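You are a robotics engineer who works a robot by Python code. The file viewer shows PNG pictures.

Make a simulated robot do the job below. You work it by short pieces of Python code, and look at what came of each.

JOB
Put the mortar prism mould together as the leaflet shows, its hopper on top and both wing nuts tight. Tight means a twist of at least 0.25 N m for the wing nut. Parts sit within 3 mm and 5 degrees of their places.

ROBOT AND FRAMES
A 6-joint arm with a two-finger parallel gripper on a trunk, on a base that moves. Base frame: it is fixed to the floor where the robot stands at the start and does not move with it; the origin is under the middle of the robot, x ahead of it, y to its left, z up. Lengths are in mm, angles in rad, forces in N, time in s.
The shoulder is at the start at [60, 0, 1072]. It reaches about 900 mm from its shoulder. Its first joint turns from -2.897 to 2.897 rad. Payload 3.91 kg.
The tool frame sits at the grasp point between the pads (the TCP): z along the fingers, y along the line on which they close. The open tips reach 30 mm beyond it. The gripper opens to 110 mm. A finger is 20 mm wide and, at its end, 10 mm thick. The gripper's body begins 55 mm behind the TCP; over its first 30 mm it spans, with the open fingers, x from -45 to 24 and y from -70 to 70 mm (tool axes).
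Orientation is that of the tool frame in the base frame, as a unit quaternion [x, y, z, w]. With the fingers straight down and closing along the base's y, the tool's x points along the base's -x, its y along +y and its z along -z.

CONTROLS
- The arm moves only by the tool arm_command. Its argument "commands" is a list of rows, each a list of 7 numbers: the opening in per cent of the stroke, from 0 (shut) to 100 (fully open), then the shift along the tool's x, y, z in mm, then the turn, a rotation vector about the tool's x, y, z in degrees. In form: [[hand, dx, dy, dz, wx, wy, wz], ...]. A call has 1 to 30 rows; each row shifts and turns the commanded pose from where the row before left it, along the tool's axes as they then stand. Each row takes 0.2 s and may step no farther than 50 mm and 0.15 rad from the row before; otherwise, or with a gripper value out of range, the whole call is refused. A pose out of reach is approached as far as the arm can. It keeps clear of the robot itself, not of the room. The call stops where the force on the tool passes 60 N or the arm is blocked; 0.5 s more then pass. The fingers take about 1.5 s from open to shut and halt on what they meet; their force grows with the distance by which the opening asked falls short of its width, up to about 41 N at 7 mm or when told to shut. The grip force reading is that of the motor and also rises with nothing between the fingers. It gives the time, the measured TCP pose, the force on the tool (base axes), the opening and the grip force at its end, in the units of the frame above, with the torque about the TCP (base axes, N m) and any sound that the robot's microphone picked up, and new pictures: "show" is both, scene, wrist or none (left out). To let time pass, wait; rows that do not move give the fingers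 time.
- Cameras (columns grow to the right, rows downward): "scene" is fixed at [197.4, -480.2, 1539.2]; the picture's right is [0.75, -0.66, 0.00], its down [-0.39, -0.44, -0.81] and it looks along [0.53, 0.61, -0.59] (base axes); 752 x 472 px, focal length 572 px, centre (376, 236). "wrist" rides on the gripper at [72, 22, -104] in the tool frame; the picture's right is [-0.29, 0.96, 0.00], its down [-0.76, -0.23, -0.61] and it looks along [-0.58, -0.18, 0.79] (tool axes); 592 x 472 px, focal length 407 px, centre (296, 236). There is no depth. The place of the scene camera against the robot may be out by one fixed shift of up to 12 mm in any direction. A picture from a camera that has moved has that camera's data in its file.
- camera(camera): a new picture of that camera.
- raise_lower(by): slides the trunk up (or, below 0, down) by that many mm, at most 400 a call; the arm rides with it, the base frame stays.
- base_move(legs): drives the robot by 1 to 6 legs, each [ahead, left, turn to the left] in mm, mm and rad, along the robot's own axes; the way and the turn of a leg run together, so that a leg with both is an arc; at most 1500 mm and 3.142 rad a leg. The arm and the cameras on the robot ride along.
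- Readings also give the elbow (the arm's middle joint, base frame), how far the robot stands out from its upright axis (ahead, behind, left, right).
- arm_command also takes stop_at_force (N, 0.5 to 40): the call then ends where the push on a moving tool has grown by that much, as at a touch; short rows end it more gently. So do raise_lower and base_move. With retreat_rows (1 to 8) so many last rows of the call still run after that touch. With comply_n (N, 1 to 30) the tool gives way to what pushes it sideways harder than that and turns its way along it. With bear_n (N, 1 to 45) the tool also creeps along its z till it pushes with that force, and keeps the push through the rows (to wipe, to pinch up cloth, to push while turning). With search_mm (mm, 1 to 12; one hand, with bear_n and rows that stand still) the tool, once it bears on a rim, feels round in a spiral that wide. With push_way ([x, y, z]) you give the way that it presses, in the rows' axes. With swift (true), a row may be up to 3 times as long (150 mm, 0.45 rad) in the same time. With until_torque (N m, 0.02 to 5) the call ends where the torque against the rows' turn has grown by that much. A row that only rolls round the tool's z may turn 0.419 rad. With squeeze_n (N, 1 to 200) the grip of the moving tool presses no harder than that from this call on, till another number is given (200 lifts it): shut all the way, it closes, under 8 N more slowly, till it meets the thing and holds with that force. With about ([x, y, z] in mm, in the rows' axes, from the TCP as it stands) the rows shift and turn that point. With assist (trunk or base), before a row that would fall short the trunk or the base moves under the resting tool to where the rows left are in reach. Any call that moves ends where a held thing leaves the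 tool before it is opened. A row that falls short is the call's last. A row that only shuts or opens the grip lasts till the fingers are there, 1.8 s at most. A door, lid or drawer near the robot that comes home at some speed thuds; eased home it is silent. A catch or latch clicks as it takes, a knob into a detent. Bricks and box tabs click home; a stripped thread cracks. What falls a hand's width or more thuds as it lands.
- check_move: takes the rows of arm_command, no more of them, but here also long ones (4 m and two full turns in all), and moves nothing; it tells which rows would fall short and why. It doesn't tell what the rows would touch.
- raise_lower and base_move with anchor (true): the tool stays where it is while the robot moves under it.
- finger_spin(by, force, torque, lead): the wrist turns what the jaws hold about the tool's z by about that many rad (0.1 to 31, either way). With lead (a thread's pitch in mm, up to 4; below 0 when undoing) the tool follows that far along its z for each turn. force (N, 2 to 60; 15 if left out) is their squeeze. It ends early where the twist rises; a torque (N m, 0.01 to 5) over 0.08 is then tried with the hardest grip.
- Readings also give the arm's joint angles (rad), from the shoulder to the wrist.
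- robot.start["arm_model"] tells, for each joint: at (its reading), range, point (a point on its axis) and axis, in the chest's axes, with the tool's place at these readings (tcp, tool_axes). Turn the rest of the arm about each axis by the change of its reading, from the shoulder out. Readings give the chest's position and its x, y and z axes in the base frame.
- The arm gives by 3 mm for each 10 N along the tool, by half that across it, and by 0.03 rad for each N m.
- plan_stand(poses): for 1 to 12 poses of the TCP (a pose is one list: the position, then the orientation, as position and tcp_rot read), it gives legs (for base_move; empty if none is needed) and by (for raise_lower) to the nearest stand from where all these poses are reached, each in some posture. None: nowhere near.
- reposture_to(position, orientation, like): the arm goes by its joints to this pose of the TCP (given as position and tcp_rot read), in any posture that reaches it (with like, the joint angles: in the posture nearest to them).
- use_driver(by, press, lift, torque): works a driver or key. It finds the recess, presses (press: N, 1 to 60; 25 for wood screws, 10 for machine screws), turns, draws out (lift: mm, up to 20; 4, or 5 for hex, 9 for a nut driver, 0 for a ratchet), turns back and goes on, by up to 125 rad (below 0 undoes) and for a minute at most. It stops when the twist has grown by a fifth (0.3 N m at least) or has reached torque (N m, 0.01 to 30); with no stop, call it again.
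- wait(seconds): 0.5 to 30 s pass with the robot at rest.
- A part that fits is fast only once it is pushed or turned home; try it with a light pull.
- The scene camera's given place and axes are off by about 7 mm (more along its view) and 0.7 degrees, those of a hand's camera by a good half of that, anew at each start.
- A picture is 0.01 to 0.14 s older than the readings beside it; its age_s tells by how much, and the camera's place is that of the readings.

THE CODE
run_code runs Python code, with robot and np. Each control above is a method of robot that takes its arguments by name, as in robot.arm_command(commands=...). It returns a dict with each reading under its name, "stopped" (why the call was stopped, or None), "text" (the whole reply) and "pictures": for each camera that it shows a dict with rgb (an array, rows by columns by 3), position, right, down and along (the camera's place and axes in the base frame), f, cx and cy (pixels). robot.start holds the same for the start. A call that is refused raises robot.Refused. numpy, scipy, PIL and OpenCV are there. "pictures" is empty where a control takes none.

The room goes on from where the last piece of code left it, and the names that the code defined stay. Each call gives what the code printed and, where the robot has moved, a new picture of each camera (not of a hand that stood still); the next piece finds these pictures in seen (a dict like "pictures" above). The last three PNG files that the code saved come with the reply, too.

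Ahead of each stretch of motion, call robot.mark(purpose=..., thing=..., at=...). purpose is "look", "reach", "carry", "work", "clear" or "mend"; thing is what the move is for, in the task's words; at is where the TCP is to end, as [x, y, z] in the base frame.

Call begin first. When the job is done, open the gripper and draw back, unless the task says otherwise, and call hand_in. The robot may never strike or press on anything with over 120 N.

Request:
begin()

```text
The code runs in /workdir/runs/start0.
time: 0.0
position: [316.4, -152.3, 1211.4]
tcp_rot: [0.0, 1.0, 0.0, 0.0]
ft_force: [-0.2, -0.7, 0.6]
wrist_torque: [-0.02, 0.01, 0.04]
opening: 110.1
grasp_force: 0.1
joint angles: [0.536, -0.024, 0.0, 1.559, 0.0, 1.607, -0.536]
elbow: [24.7, 19.3, 1435.2]
trunk travel left (down, up): [-512.0, 78.0]
robot x, y, heading: [0.6, -0.6, 0.006]
stands out: [369.0, 296.0, 296.0, 296.0]
chest position: [0.3, -0.5, 1072.2]
chest axes: [[1.0, 0.0, -0.0001], [0.0, 1.0, -0.0003], [0.0001, 0.0003, 1.0]]
at 0 s; pictures: scene, wrist
```

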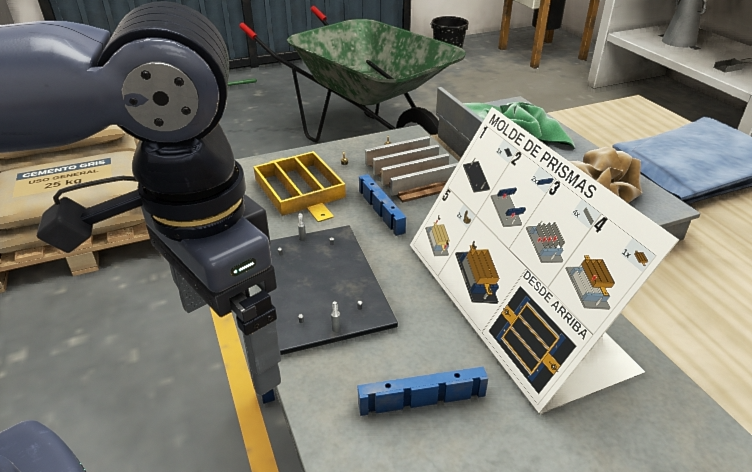

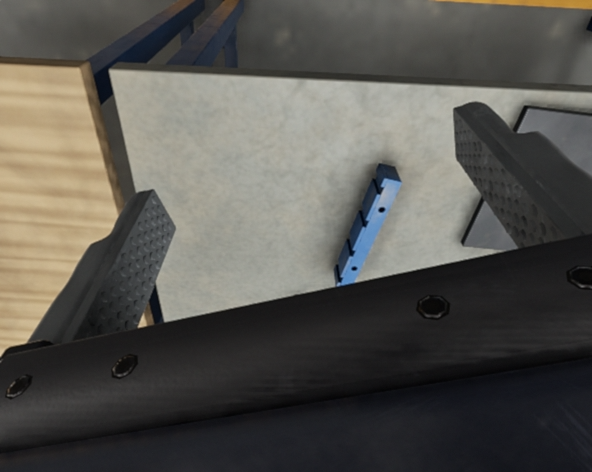

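```python
from PIL import Image
import cv2, json
print(robot.start.keys())
print(robot.start['arm_model'])
for k,p in robot.start['pictures'].items():
    print(k,{a:b for a,b in p.items() if a!='rgb'})
S0=robot.start['pictures']['scene']; W0=robot.start['pictures']['wrist']
def crop(p,box,s,name):
    im=Image.fromarray(np.asarray(p['rgb']).astype(np.uint8)) if isinstance(p,dict) else Image.fromarray(p.astype(np.uint8))
    c=im.crop(box).resize((int((box[2]-box[0])*s),int((box[3]-box[1])*s)),Image.BICUBIC); c.save(name); return c
crop(S0,(400,100,690,420),4,'a.png')
crop(S0,(240,120,480,260),6,'b.png')
crop(S0,(260,210,500,430),5,'c.png')
```

```text
dict_keys(['stopped', 'text', 'time', 'position', 'tcp_rot', 'ft_force', 'wrist_torque', 'opening', 'grasp_force', 'joint angles', 'elbow', 'trunk travel left (down, up)', 'robot x, y, heading', 'stands out', 'chest position', 'chest axes', 'pictures', 'arm_model'])
{'at': [0.53529, -0.02426, 0.0, 1.55875, -0.00017, 1.60727, -0.53529], 'range': [[-2.86234, 2.86234], [-1.46608, 2.05949], [0.0, 0.0], [0.03491, 2.6529], [-2.86234, 2.86234], [-2.00713, 2.00713], [-3.00197, 3.00197]], 'point': [[60.0, -0.2, -165.5], [59.9, -0.3, 0.2], [57.7, 1.0, 109.3], [26.5, 19.4, 363.3], [119.9, -35.9, 337.3], [316.3, -152.4, 345.5], [316.3, -152.4, 275.5]], 'axis': [[0.0001, 0.0003, -1.0], [0.5101, 0.8601, 0.0003], [0.0, 0.0, 0.0], [0.5101, 0.8601, 0.0003], [0.8595, -0.5098, 0.0363], [0.5101, 0.8601, 0.0002], [0.0, 0.0002, -1.0]], 'slides': [False, False, False, False, False, False, False], 'tcp': [316.3, -152.4, 140.5], 'tool_axes': [[-1.0, 0.0001, 0.0], [0.0001, 1.0, 0.0002], [0.0, 0.0002, -1.0]]}
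scene {'position': array([ 197.4, -480.2, 1539.2]), 'right': array([ 0.7537, -0.6573,  0.    ]), 'down': array([-0.3875, -0.4444, -0.8077]), 'along': array([ 0.5309,  0.6087, -0.5896]), 'f': 572.3, 'cx': 376.0, 'cy': 236.0, 'age_s': 0.098}
wrist {'position': array([ 244.5, -130.7, 1316.4]), 'right': array([ 2.889e-01,  9.573e-01, -4.000e-04]), 'down': array([ 0.7593, -0.2288,  0.6092]), 'along': array([ 0.5831, -0.1763, -0.7931]), 'f': 406.9, 'cx': 296.0, 'cy': 236.0, 'age_s': 0.02}
at 0 s; pictures: a.png, b.png, c.png
```

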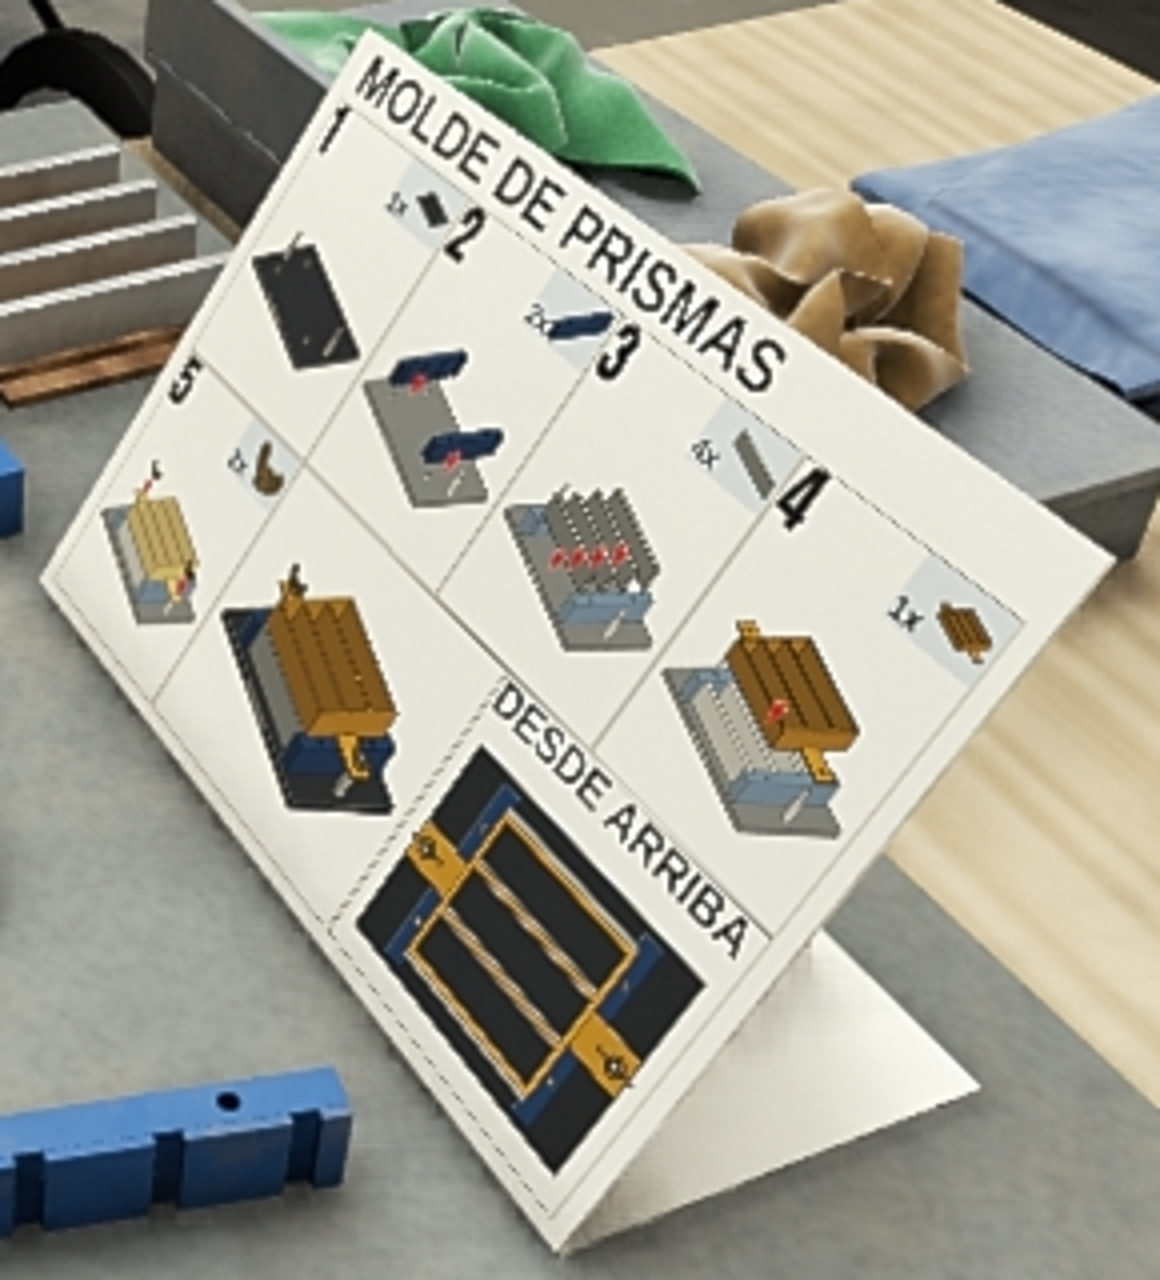

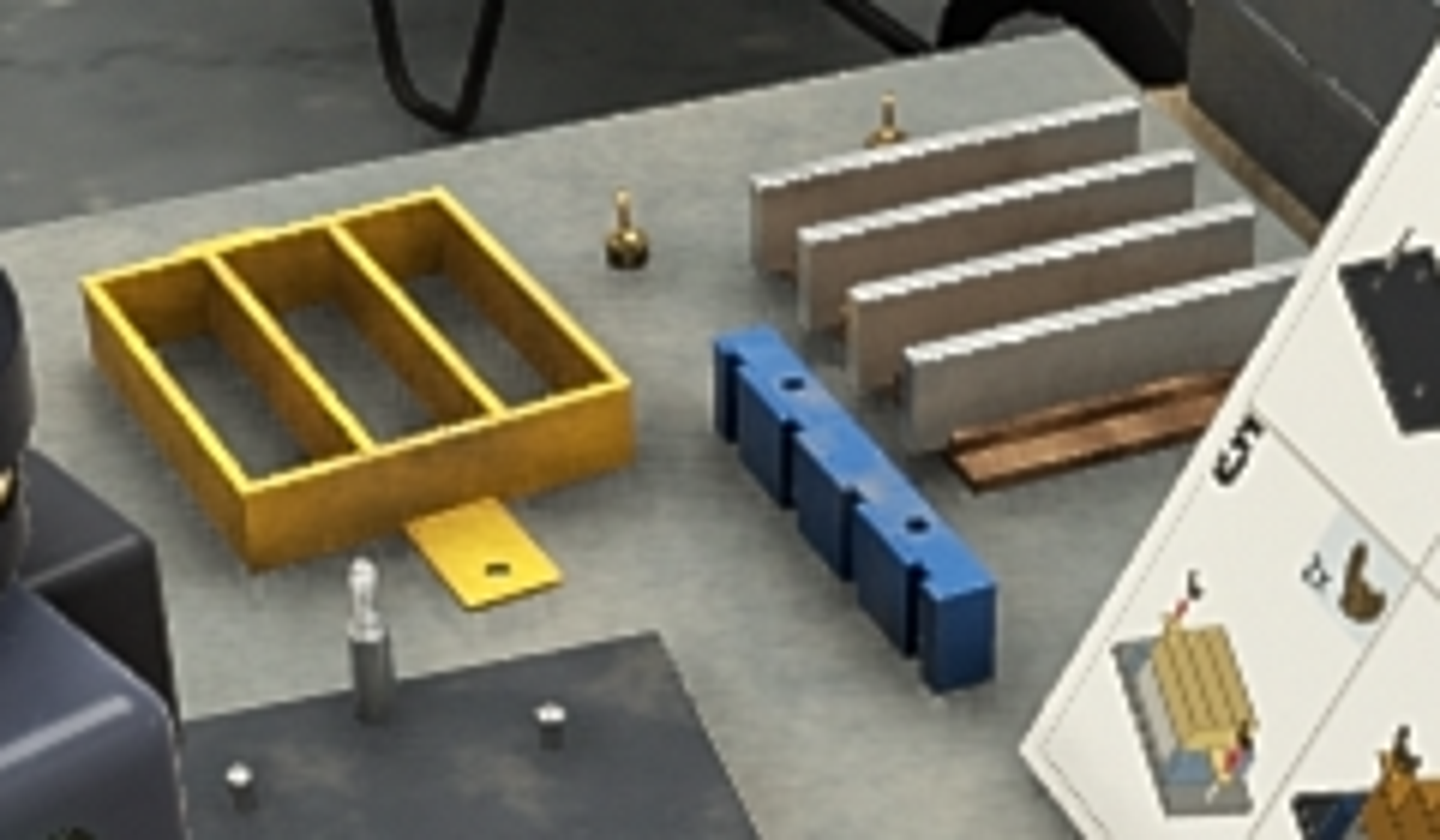

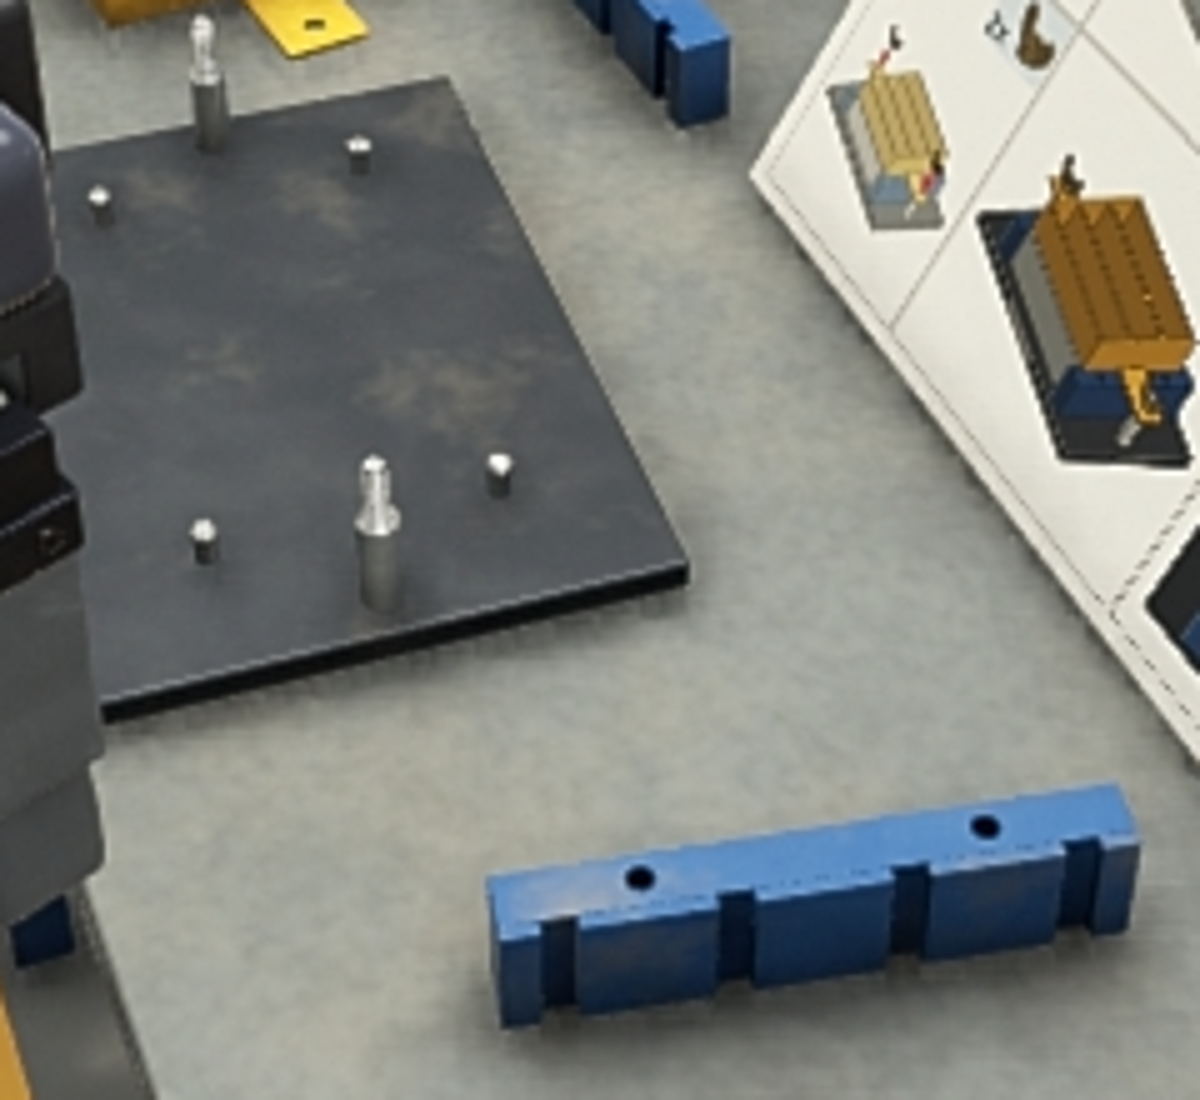

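```python
src=np.float32([[400+370/4,100+30/4],[400+1115/4,100+560/4],[400+560/4,100+1255/4],[400+40/4,100+578/4]])-0.5
dst=np.float32([[0,0],[1500,0],[1500,1050],[0,1050]])
H=cv2.getPerspectiveTransform(src,dst)
Image.fromarray(cv2.warpPerspective(np.asarray(S0['rgb']).astype(np.uint8),H,(1500,1050),flags=cv2.INTER_CUBIC)).save('a.png')
crop(W0,(300,90,592,310),5,'b.png')
crop(S0,(345,355,505,425),9,'c.png')
```

```text
at 0 s; pictures: a.png, b.png, c.png
```

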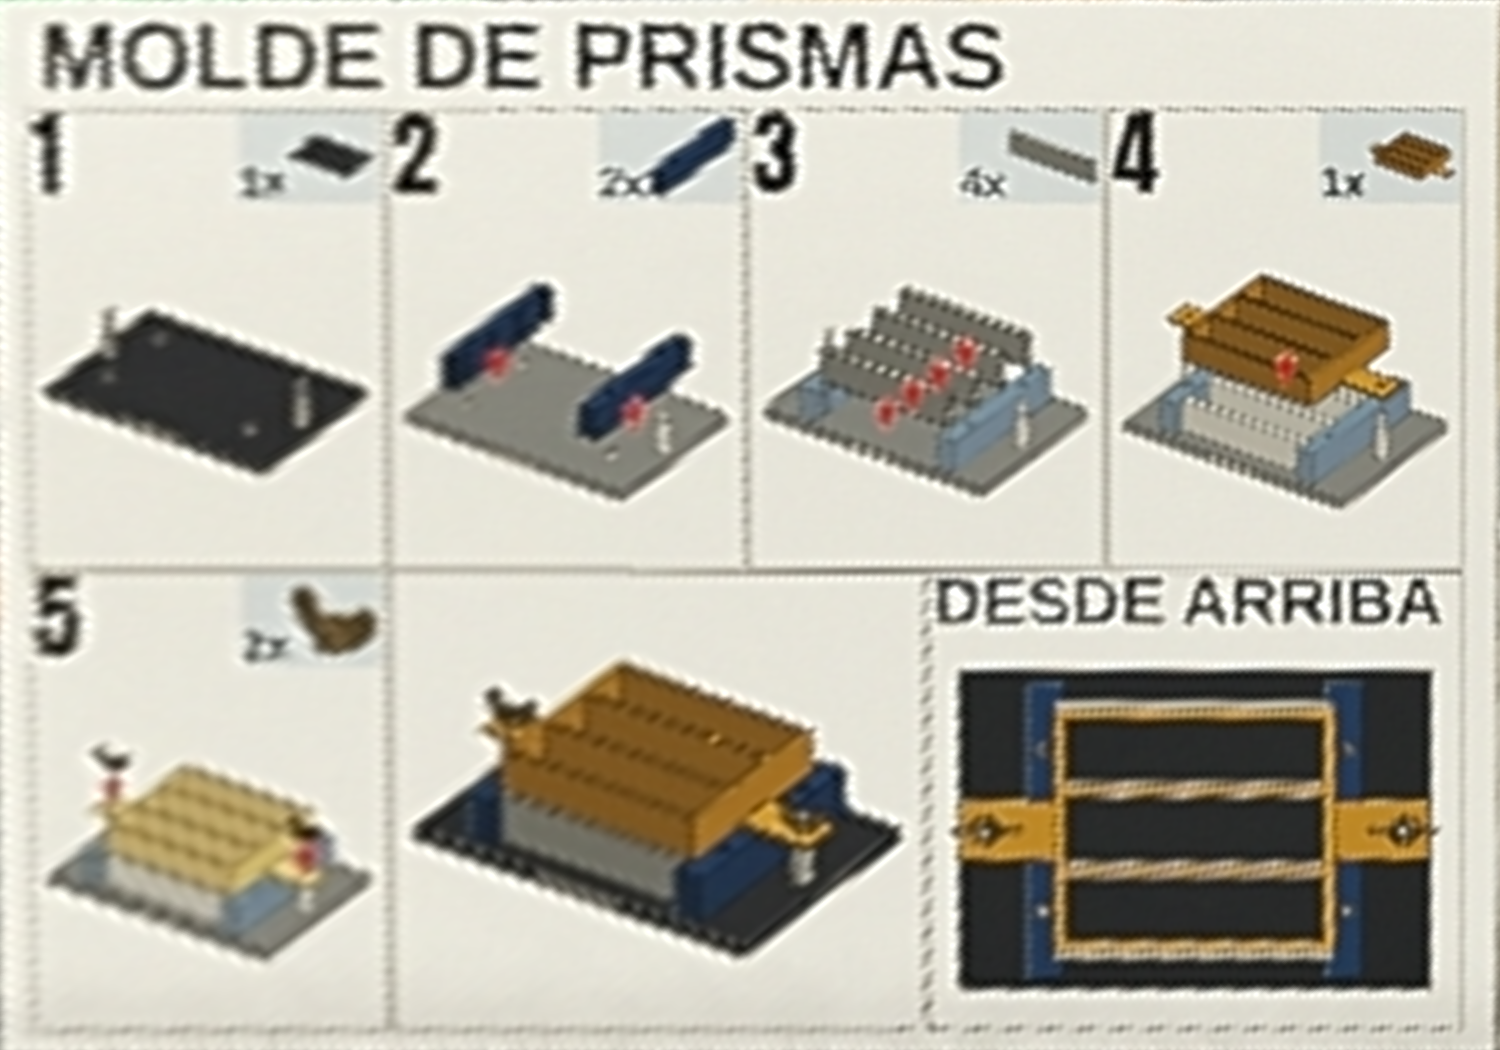

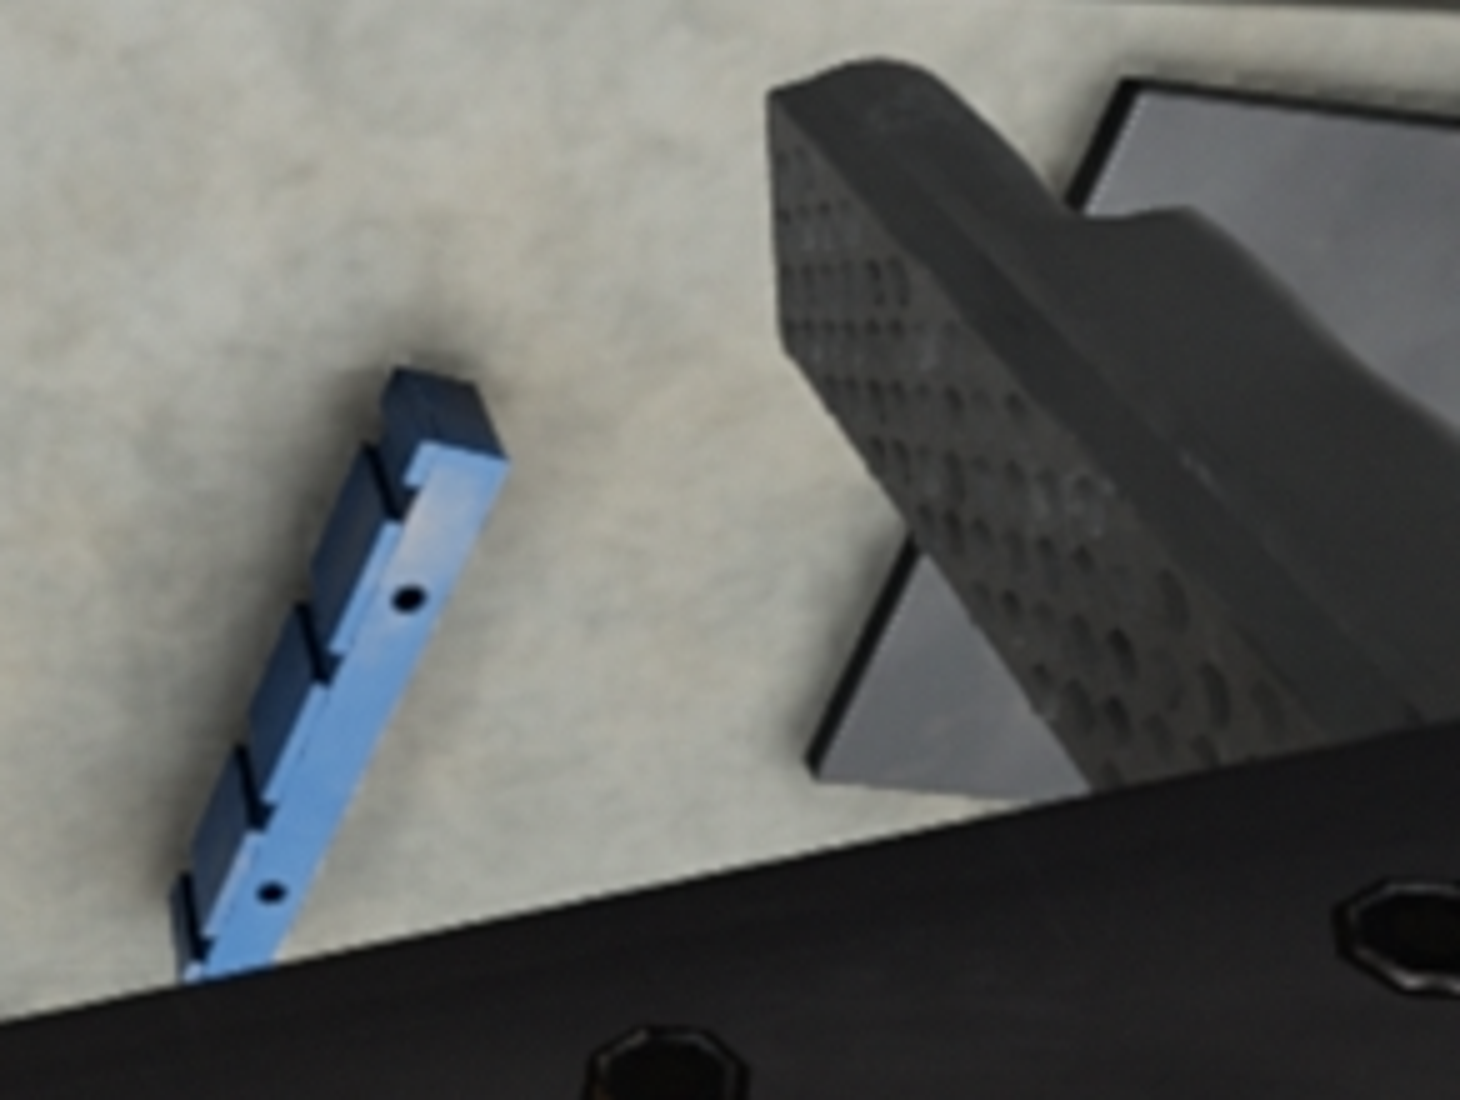

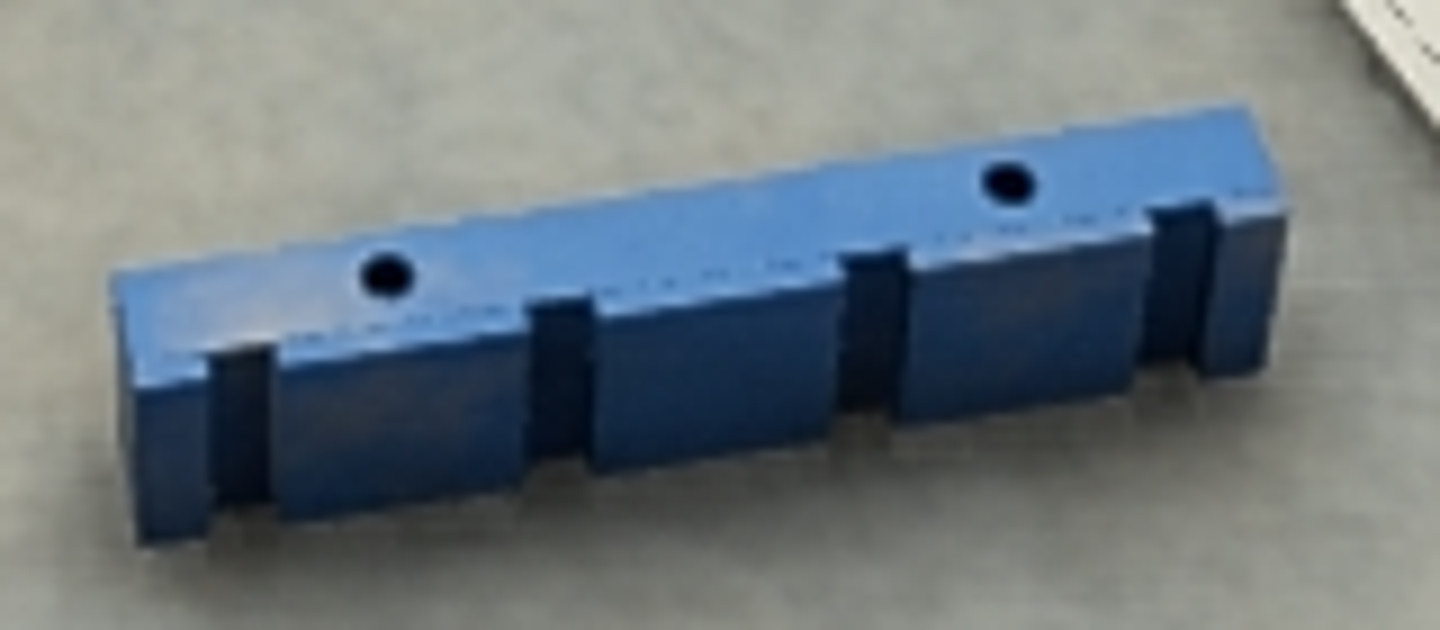

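```python
from scipy.spatial.transform import Rotation as Rot
from scipy.optimize import least_squares
np.set_printoptions(precision=2,suppress=True,linewidth=150)
def ray(p,u,v):
    d=np.array(p['along'])+np.array(p['right'])*(u-p['cx'])/p['f']+np.array(p['down'])*(v-p['cy'])/p['f']
    return np.array(p['position'],float),d/np.linalg.norm(d)
def onz(p,u,v,z):
    o,d=ray(p,u,v); return o+d*(z-o[2])/d[2]
def proj(p,X):
    X=np.asarray(X,float)-np.array(p['position']); z=X@np.array(p['along'])
    return np.stack([p['cx']+p['f']*(X@np.array(p['right']))/z,p['cy']+p['f']*(X@np.array(p['down']))/z],-1)
def tri(obs):
    A=np.zeros((3,3));b=np.zeros(3)
    for p,u,v in obs:
        o,d=ray(p,u,v);M=np.eye(3)-np.outer(d,d);A+=M;b+=M@o
    X=np.linalg.solve(A,b)
    return X,[proj(p,X)-[u,v] for p,u,v in obs]
s=lambda x,y:(S0,345+x/9,355+y/9)
w=lambda x,y:(W0,300+x/5,90+y/5)
for n,a,b in [('h1',s(387,275),w(408,598)),('h2',s(1008,183),w(271,892)),('ctop',s(113,273),w(510,459)),('ctop2',s(134,388),w(421,442)),('cbot',s(139,547),w(396,367)),
  ('plate',(S0,260+688/5,210+562/5),w(818,778))]:
    print(n,*tri([a,b]))
```

```text
h1 [ 538.5  -109.95  914.47] [array([-1.87,  3.99]), array([2.18, 4.34])]
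h2 [ 621.66 -160.37  914.96] [array([-1.44,  4.23]), array([2.22, 3.99])]
ctop [508.28 -81.38 913.09] [array([-2.06,  3.88]), array([2.15, 4.59])]
ctop2 [ 496.66 -100.41  914.66] [array([-2.07,  3.7 ]), array([1.97, 4.38])]
cbot [ 496.93 -100.33  877.35] [array([-1.99,  3.32]), array([1.64, 3.9 ])]
plate [651.13  -9.88 884.89] [array([-1.02,  3.65]), array([2.52, 3.7 ])]
at 0 s; pictures: none, as the robot has not moved
```

```python
B=lambda x,y:(240+x/6,120+y/6)
C=lambda x,y:(260+x/5,210+y/5)
A=lambda x,y:(400+x/4,100+y/4)
zt=876
for n,uv,z in [('plate c1',C(688,562),zt+10),('plate c2',C(447,76),zt+10),('plate edge',C(103,703),zt+10),
 ('pin nl',C(205,558),zt+10),('pin nr',C(498,490),zt+10),('pin fl',C(101,219),zt+10),('pin fr',C(359,169),zt+10),('stud n',C(381,603),zt+10),('stud f',C(211,145),zt+10),
 ('stud n shoulder',C(378,519),zt+50),('stud f sh',C(206,74),zt+50),
 ('w2 h1',B(792,384),zt+40),('w2 h2',B(917,524),zt+40),('w2 c',B(997,583),zt+40),('w2 c',B(933,597),zt+40),('w2 c',B(768,325),zt+40),
 ('hop1',B(82,281),zt+35),('hop2',B(440,187),zt+35),('hop3',B(632,383),zt+35),('hop4',B(246,492),zt+35),('hop3b',B(633,462),zt),('hop4b',B(252,572),zt),('hop hole',B(498,569),zt+3),
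 ('nut1',B(627,258),zt),('nut2',B(887,140),zt+10),
 ('d1 l',B(752,182),zt+46),('d1 r',B(1138,100),zt+46),('d2 l',B(800,235),zt+46),('d2 r',B(1193,153),zt+46),('d3 l',B(851,293),zt+46),('d3 r',B(1253,207),zt+46),('d4 l',B(908,355),zt+46),
 ('leaf bl',A(40,578),zt),('leaf br',A(560,1255),zt),('leaf back',A(980,1087),zt),
 ('table corner',B(1075,28),zt),('table front',(300,472),zt)]:
    print(n,onz(S0,*uv,z))
# leaflet top
for z in (1050,1075,1100,1125,1150):
    print(z,onz(S0,*A(370,30),z),onz(S0,*A(1115,560),z))
```

```text
plate c1 [657.18  -5.77 886.  ]
plate c2 [769.65 256.34 886.  ]
plate edge [482.27  66.89 886.  ]
pin nl [541.44  97.57 886.  ]
pin nr [632.62  59.99 886.  ]
pin fl [614.66 268.83 886.  ]
pin fr [705.74 230.42 886.  ]
stud n [571.76  44.59 886.  ]
stud f [672.23 280.02 886.  ]
stud n shoulder [570.03  41.19 926.  ]
stud f sh [667.59 271.41 926.  ]
w2 h1 [874.48 308.95 916.  ]
w2 h2 [847.08 213.91 916.  ]
w2 c [843.14 171.4  916.  ]
w2 c [822.18 179.1  916.  ]
w2 c [894.91 345.93 916.  ]
hop1 [729.37 545.02 911.  ]
hop2 [873.65 517.9  911.  ]
hop3 [837.6  353.09 911.  ]
hop4 [694.76 382.98 911.  ]
hop3b [838.99 356.02 876.  ]
hop4b [695.72 386.87 876.  ]
hop hole [758.17 328.95 879.  ]
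nut1 [931.84 476.03 876.  ]
nut2 [1064.73  469.48  886.  ]
d1 l [954.4  425.09 922.  ]
d1 r [1115.95  377.05  922.  ]
d2 l [940.63 381.05 922.  ]
d2 r [1099.3   330.67  922.  ]
d3 l [925.93 335.77 922.  ]
d3 r [1084.36  284.95  922.  ]
d4 l [911.76 289.46 922.  ]
leaf bl [825.68 140.51 876.  ]
leaf br [ 691.79 -257.43  876.  ]
leaf back [ 870.84 -315.22  876.  ]
table corner [1214.32  509.79  876.  ]
table front [ 392.2  -111.66  876.  ]
1050 [1121.69  208.44 1050.  ] [ 959.17 -268.26 1050.  ]
1075 [1074.45  173.25 1075.  ] [ 920.24 -279.09 1075.  ]
1100 [1027.22  138.05 1100.  ] [ 881.31 -289.93 1100.  ]
1125 [ 979.98  102.86 1125.  ] [ 842.38 -300.76 1125.  ]
1150 [ 932.75   67.67 1150.  ] [ 803.45 -311.59 1150.  ]
at 0 s; pictures: none, as the robot has not moved
```

```python
def tool_of(r):
    return np.array(r['position'],float),Rot.from_quat(r['tcp_rot']).as_matrix()
P0,R0=tool_of(robot.start)
def camtool(p,P,R):
    q=dict(p);q['position']=R.T@(np.array(p['position'])-P)
    for k in('right','down','along'):q[k]=R.T@np.array(p[k])
    return q
Wt=camtool(W0,P0,R0);print({k:v for k,v in Wt.items() if k!='rgb'})
def onplane(p,u,v,ax,val):
    o,d=ray(p,u,v);return o+d*(val-o[ax])/d[ax]
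for x,y in [(768,92),(782,348),(1100,795),(1350,735)]:
    print('inner',onplane(Wt,300+x/5,90+y/5,1,55))
for x,y in [(768,92),(870,58),(930,80),(1075,217),(1190,208),(1350,370),(1459,435)]:
    print('side',onplane(Wt,300+x/5,90+y/5,0,10))
for uv in [(110,68),(300,76),(590,91)]: print('edge',onz(W0,*uv,876))
crop(S0,(150,190,320,420),5,'a.png')
crop(W0,(0,160,220,380),5,'b.png')
def Rdown(phi):
    # fingers down; tool x points along direction phi (deg) in base
    c,s=np.cos(np.radians(phi)),np.sin(np.radians(phi))
    x=np.array([c,s,0]);z=np.array([0,0,-1.]);return np.stack([x,np.cross(z,x),z],1)
Q=lambda R:list(Rot.from_matrix(R).as_quat())
poses=[[1065,470,900]+Q(Rdown(180)),[1035,401,925]+Q(Rdown(163)),[1035,401,1000]+Q(Rdown(163)),[570,41,960]+Q(Rdown(157)),[668,272,960]+Q(Rdown(157)),[622,163,930]+Q(Rdown(67))]
print(robot.plan_stand(poses=[[float(v) for v in p] for p in poses]))
```

```text
{'position': array([  71.9,   21.6, -105. ]), 'right': array([-0.29,  0.96,  0.  ]), 'down': array([-0.76, -0.23, -0.61]), 'along': array([-0.58, -0.18,  0.79]), 'f': 406.9, 'cx': 296.0, 'cy': 236.0, 'age_s': 0.02}
inner [14.58 55.   18.49]
inner [-3.98 55.   19.23]
inner [ -2.64  55.   -29.73]
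inner [ 16.24  55.   -48.46]
side [10.   57.67 28.35]
side [10.   64.52 29.21]
side [10.   66.36 23.63]
side [10.   66.47  2.13]
side [10.   71.53 -0.05]
side [ 10.    70.56 -18.29]
side [ 10.    71.7  -25.09]
edge [ 302.5  -349.72  876.  ]
edge [ 367.06 -163.5   876.  ]
edge [471.68 129.46 876.  ]
{'stopped': None, 'text': 'legs: [[450.0, 300.0, 0.0]]\nby: -100.0', 'legs': [[450.0, 300.0, 0.0]], 'by': -100.0, 'pictures': {}}
at 0 s; pictures: scene, wrist, a.png, b.png
```

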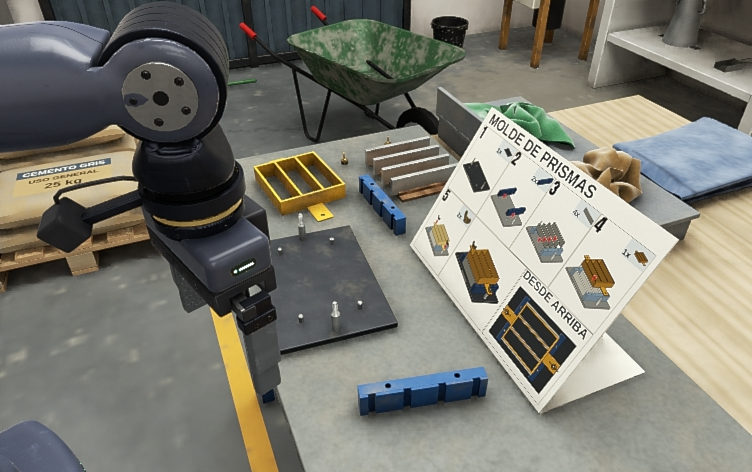

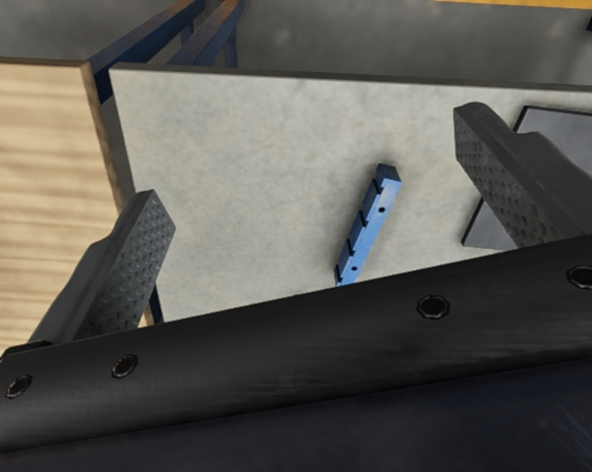

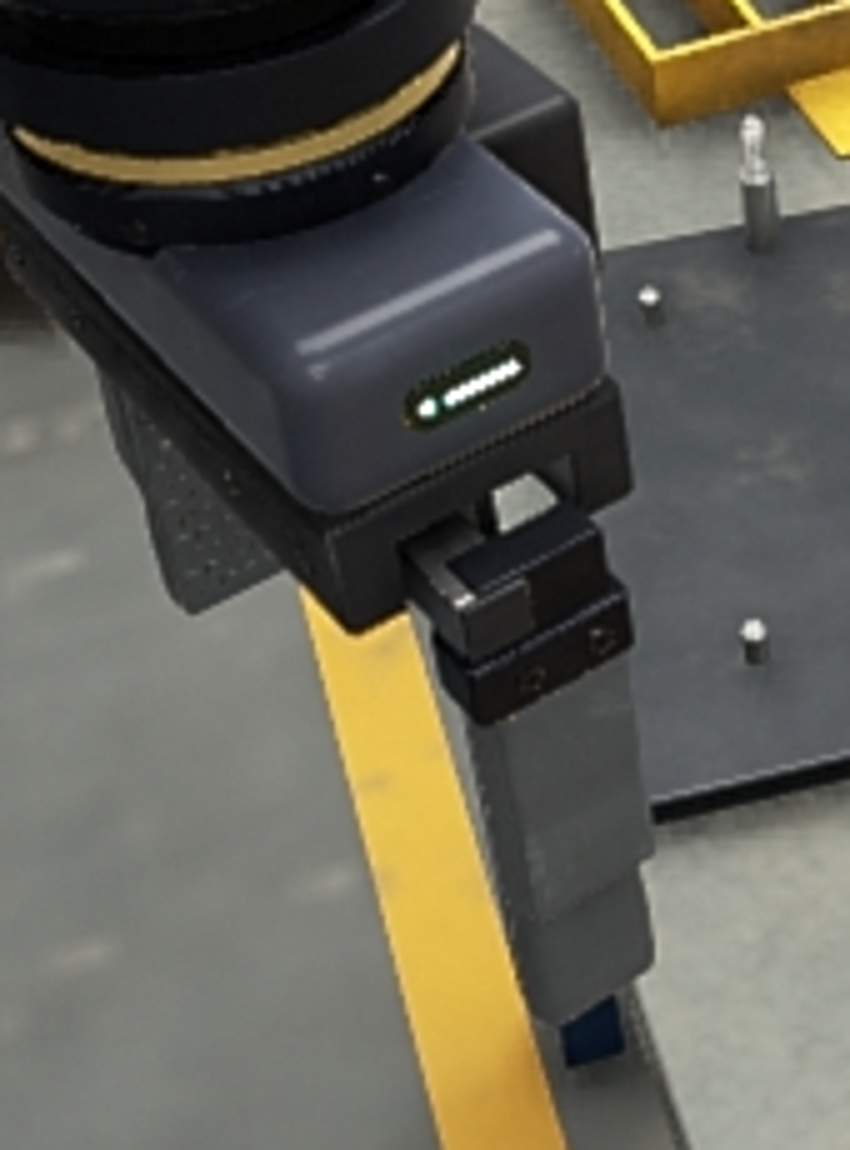

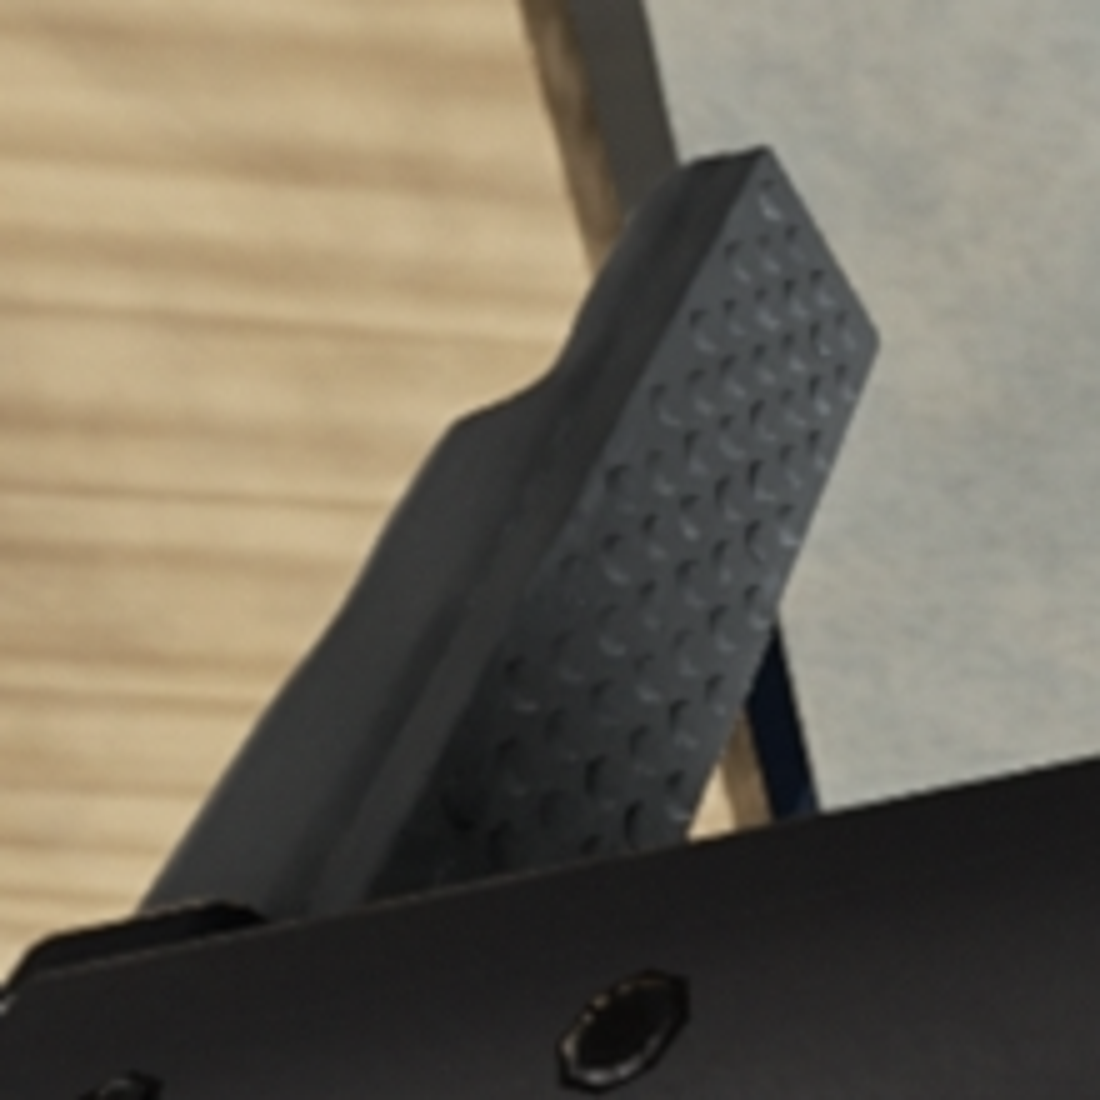

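```python
tips=np.array([[10,-55,30],[-10,-55,30],[10,55,30],[-10,55,30.]])
tipuv=np.array([[767/5,160+146/5],[880/5,160+338/5],[300+768/5,90+92/5],[300+782/5,90+348/5]])
print(proj(Wt,tips)-tipuv)
AM=robot.start['arm_model']
def fk(q):
    T=np.eye(4)
    pts=[]
    for i in range(7):
        ax=np.array(AM['axis'][i]);pt=np.array(AM['point'][i])
        pts.append(T[:3,:3]@pt+T[:3,3])
        if np.linalg.norm(ax)<.5: continue
        Ri=Rot.from_rotvec(ax/np.linalg.norm(ax)*(q[i]-AM['at'][i])).as_matrix()
        M=np.eye(4);M[:3,:3]=Ri;M[:3,3]=pt-Ri@pt;T=T@M
    return T[:3,:3]@np.array(AM['tcp'])+T[:3,3],T[:3,:3]@np.array(AM['tool_axes']).T,pts
IDX=[0,1,3,4,5,6]
def ik(P,R,chest=(0,0,1072),head=0,q0=None):
    Rz=Rot.from_euler('z',head).as_matrix();Pl=Rz.T@(np.array(P,float)-chest);Rl=Rz.T@R
    q=np.array(AM['at'] if q0 is None else q0,float)
    if q0 is None:
        q[0]=-np.arctan2(Pl[1],Pl[0]-60);q[1]=.8;q[3]=1.2;q[5]=1.1
        q[6]=np.clip((-(np.arctan2(Rl[1,0],Rl[0,0])-np.pi)-q[0]+np.pi)%(2*np.pi)-np.pi,-2.99,2.99)
    lo=np.array(AM['range'])[IDX,0];hi=np.array(AM['range'])[IDX,1]
    def f(x):
        q[IDX]=x;p,r,_=fk(q);return np.r_[p-Pl,300*Rot.from_matrix(r@Rl.T).as_rotvec()]
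    s=least_squares(f,np.clip(q[IDX],lo+1e-4,hi-1e-4),bounds=(lo,hi));q[IDX]=s.x
    return q.copy(),np.linalg.norm(s.fun)
print(ik([575,-140,916],Rdown(149)),ik([660,250,926],Rdown(157)))
nn=np.array([.943,-.333]);tt=np.array([.333,.943])
for n,t,h in [(95,620,-.6),(130,620,-.6),(150,600,-.7)]:
    c=np.r_[n*nn+t*tt,1100]
    print(n,t,h,c)
    for nm,P,ph in [('nut2',[1065,470,910],228),('d1',[1035,401,925],163),('d1up',[1035,401,1000],163),('dpl',[553,192,925],247),('dpl',[553,192,925],67),('studn',[570,41,980],157),('w2',[860,261,916],254)]:
        print('  ',nm,*ik(P,Rdown(ph),c,h))
```

```text
[[-1.27  0.79]
 [ 0.07  2.29]
 [-9.66  0.49]
 [-8.26  0.73]]
(array([ 0.26,  0.89,  0.  ,  1.24, -0.  ,  1.01,  0.28]), np.float64(1.2858991305443178e-13)) (array([-0.4 ,  1.2 ,  0.  ,  0.59, -0.  ,  1.36,  0.8 ]), np.float64(2.935329983430016e-13))
95 620 -0.6 [ 296.05  553.02 1100.  ]
   nut2 [-0.53  1.53  0.    0.03 -0.    1.54 -0.91] 18.670747937188075
   d1 [-0.43  1.51  0.    0.03 -0.    1.59  0.13] 1.2156024109611092
   d1up [-0.43  1.41  0.    0.03 -0.    1.69  0.13] 7.159009342445762
   dpl [ 0.41  0.65  0.    1.8  -0.    0.69 -2.17] 2.4720417739270346e-13
   dpl [ 0.4   0.65  0.    1.8  -0.    0.69  0.97] 1.9712996353733376e-13
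   studn [ 0.53  0.82  0.    1.24 -0.    1.08 -0.73] 9.021338480313117e-14
   w2 [-0.14  1.03  0.    1.05 -0.    1.06 -1.76] 3.216844432783652e-13
130 620 -0.6 [ 329.05  541.37 1100.  ]
   nut2 [-0.55  1.43  0.    0.24 -0.    1.47 -0.89] 6.092824977629983e-13
   d1 [-0.44  1.3   0.    0.48 -0.    1.37  0.14] 2.812522036842959e-13
   d1up [-0.44  1.22  0.    0.41 -0.    1.52  0.14] 4.956043111701665e-13
   dpl [ 0.47  0.61  0.    1.89 -0.    0.65 -2.23] 1.22593784782598e-13
   dpl [ 0.46  0.61  0.    1.89 -0.    0.65  0.91] 2.2073798253882325e-13
   studn [ 0.58  0.77  0.    1.34 -0.    1.03 -0.78] 2.0253816351356225e-13
   w2 [-0.13  0.96  0.    1.21 -0.    0.97 -1.76] 3.600564929867752e-13
150 600 -0.7 [ 341.25  515.85 1100.  ]
   nut2 [-0.69  1.38  0.    0.36 -0.    1.41 -0.85] 6.485508030515911e-13
   d1 [-0.58  1.25  0.    0.58 -0.    1.31  0.18] 3.1257737080059433e-13
   d1up [-0.58  1.16  0.    0.52 -0.    1.46  0.18] 5.7819036756252996e-11
   dpl [ 0.34  0.56  0.    1.99 -0.    0.59 -2.21] 7.027652942879006e-12
   dpl [ 0.34  0.56  0.    1.99 -0.    0.59  0.93] 7.243918200829753e-12
   studn [ 0.47  0.7   0.    1.47 -0.    0.98 -0.77] 1.1106822108742747e-13
   w2 [-0.27  0.91  0.    1.3  -0.    0.93 -1.72] 2.494242304536823e-13
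at 0 s; pictures: none, as the robot has not moved
```

```python
from scipy.spatial.transform import Slerp
LOG=[robot.start]; PICS={'W0':W0,'S0':S0}; RD={'0':robot.start}
ST={'P':np.array([316.5,-152.7,1212.4]),'R':R0.copy(),'g':100.}
def rows_from(path,P=None,R=None):
    P=ST['P'].copy() if P is None else P;R=ST['R'].copy() if R is None else R;rows=[]
    for p,r,g in path:
        rows.append([float(g)]+[float(v) for v in R.T@(p-P)]+[float(v) for v in np.degrees(Rot.from_matrix(R.T@r).as_rotvec())]);P,R=p,r
    return rows
def mkpath(wps,v=42,wv=0.13,blend=30,nmin=1):
    # waypoints (P,R,grip); rounded corners, eased ends
    Ps=[ST['P']]+[np.array(w[0],float) for w in wps];Rs=[ST['R']]+[w[1] for w in wps];Gs=[ST['g']]+[w[2] for w in wps]
    L=[max(np.linalg.norm(Ps[i+1]-Ps[i])/v,Rot.from_matrix(Rs[i].T@Rs[i+1]).magnitude()/wv,1e-3) for i in range(len(wps))]
    s=np.r_[0,np.cumsum(L)];sl=Slerp(s,Rot.from_matrix(Rs));Pa=np.array(Ps)
    pos=lambda x:np.array([np.interp(x,s,Pa[:,k]) for k in range(3)]).T
    n=max(nmin,int(np.ceil(s[-1]+(1.0 if s[-1]>.6 else 0))));wt=np.ones(n)
    if n>2: wt[0]=.55;wt[-1]=.45
    xs=np.cumsum(wt)/wt.sum()*s[-1];out=[]
    for x in xs:
        x=min(x,s[-1]);h=min(blend/v,x,s[-1]-x)
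        out.append((pos(np.linspace(x-h,x+h,9)).mean(0),sl(x).as_matrix(),Gs[min(np.searchsorted(s,x-1e-9),len(Gs)-1)]))
    return out
def rep(r,tag=None):
    LOG.append(r);P,R=tool_of(r)
    print(tag,'t',r['time'],'stop',r['stopped'],'P',P,'phi %.2f'%(np.degrees(np.arctan2(R[1,0],R[0,0]))%360),'zax',np.round(R[:2,2]*1000,0),'F',r['ft_force'],'T',r['wrist_torque'],'op',r['opening'],r['grasp_force'])
    ex={k:v for k,v in r.items() if k not in robot.start}
    if ex: print('   ',ex)
    if tag:
        RD[tag]=r
        for k,p in r['pictures'].items(): PICS[k[0].upper()+tag]=p
    return r
def run(path,tag=None,**kw):
    rows=rows_from(path)
    if tag and 'show' not in kw: kw['show']='both'
    r=robot.arm_command(commands=rows,**kw);rep(r,tag)
    ST['g']=path[-1][2]
    if r['stopped'] or 'bear_n' in kw or 'comply_n' in kw: ST['P'],ST['R']=tool_of(r)
    else: ST['P'],ST['R']=path[-1][0].copy(),path[-1][1].copy()
    return r
def go(wps,tag=None,v=42,wv=0.13,blend=30,nmin=1,hold=0,**kw):
    p=mkpath(wps,v,wv,blend,nmin);p+= [p[-1]]*hold
    return run(p,tag,**kw)
def chk(wps,**kw): print(robot.check_move(commands=rows_from(mkpath(wps,**kw)))['text'])
def mark(p,t,at): robot.mark(purpose=p,thing=t,at=[float(v) for v in at])
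mark('reach','first end wall',[578,-137,916])
r=go([([500,-125,1080],Rdown(165),100)],'1')
print(r['text']);print(PICS['W1']['position'],PICS['S1']['position'])
```

```text
1 t 2.5 stop None P [ 500.7 -123.4 1080.8] phi 164.94 zax [-1.  6.] F [-0.3, -0.7, -0.6] T [-0.01, 0.0, -0.01] op 110.1 0.1
    {"joints allow a turn about the tool's z of": [2.967, -2.967]}
time: 2.5
position: [500.7, -123.4, 1080.8]
tcp_rot: [0.131, 0.991, 0.003, -0.001]
ft_force: [-0.3, -0.7, -0.6]
wrist_torque: [-0.01, 0.0, -0.01]
opening: 110.1
grasp_force: 0.1
joint angles: [0.278, 0.483, 0.0, 1.368, 0.003, 1.29, -0.014]
elbow: [197.4, -38.6, 1409.4]
joints allow a turn about the tool's z of: [2.967, -2.967]
trunk travel left (down, up): [-512.0, 78.0]
robot x, y, heading: [0.6, -0.6, 0.006]
stands out: [548.0, 296.0, 296.0, 296.0]
chest position: [1.4, 0.5, 1070.9]
chest axes: [[1.0, 0.0, -0.0006], [0.0, 1.0, -0.0002], [0.0006, 0.0002, 1.0]]
[ 436.3  -85.1 1184.4] [ 197.4 -480.2 1539.2]
at 2 s; pictures: scene, wrist
```

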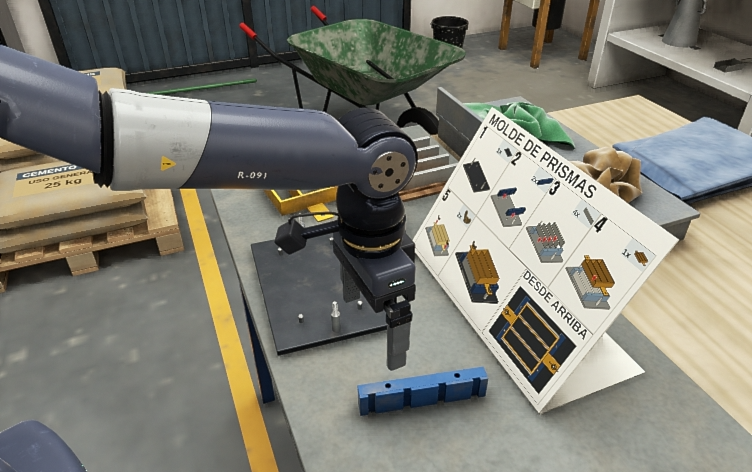

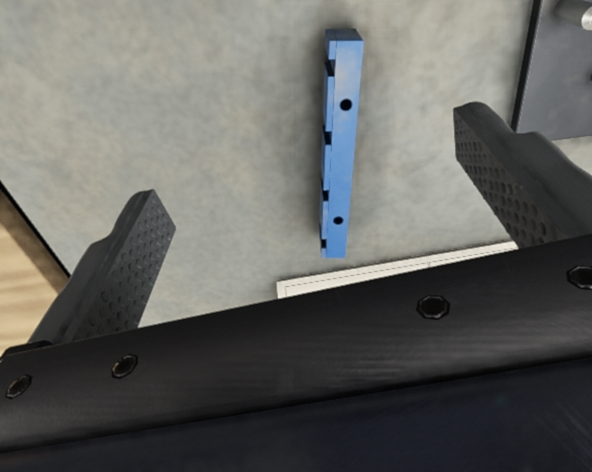

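```python
W1=PICS['W1'];S1=PICS['S1']
crop(W1,(290,15,400,150),8,'a.png');crop(W1,(260,170,400,305),8,'b.png');crop(S1,(240,220,430,380),7,'c.png')
P,R=tool_of(r);print({k:np.round(v,4).tolist() for k,v in camtool(W1,P,R).items() if k!='rgb'})
```

```text
{'position': [72.4264, 20.8392, -103.2829], 'right': [-0.2918, 0.9565, 0.0016], 'down': [-0.7595, -0.2307, -0.6082], 'along': [-0.5814, -0.1787, 0.7938], 'f': 406.9, 'cx': 296.0, 'cy': 236.0, 'age_s': 0.021}
at 2 s; pictures: a.png, b.png, c.png
```

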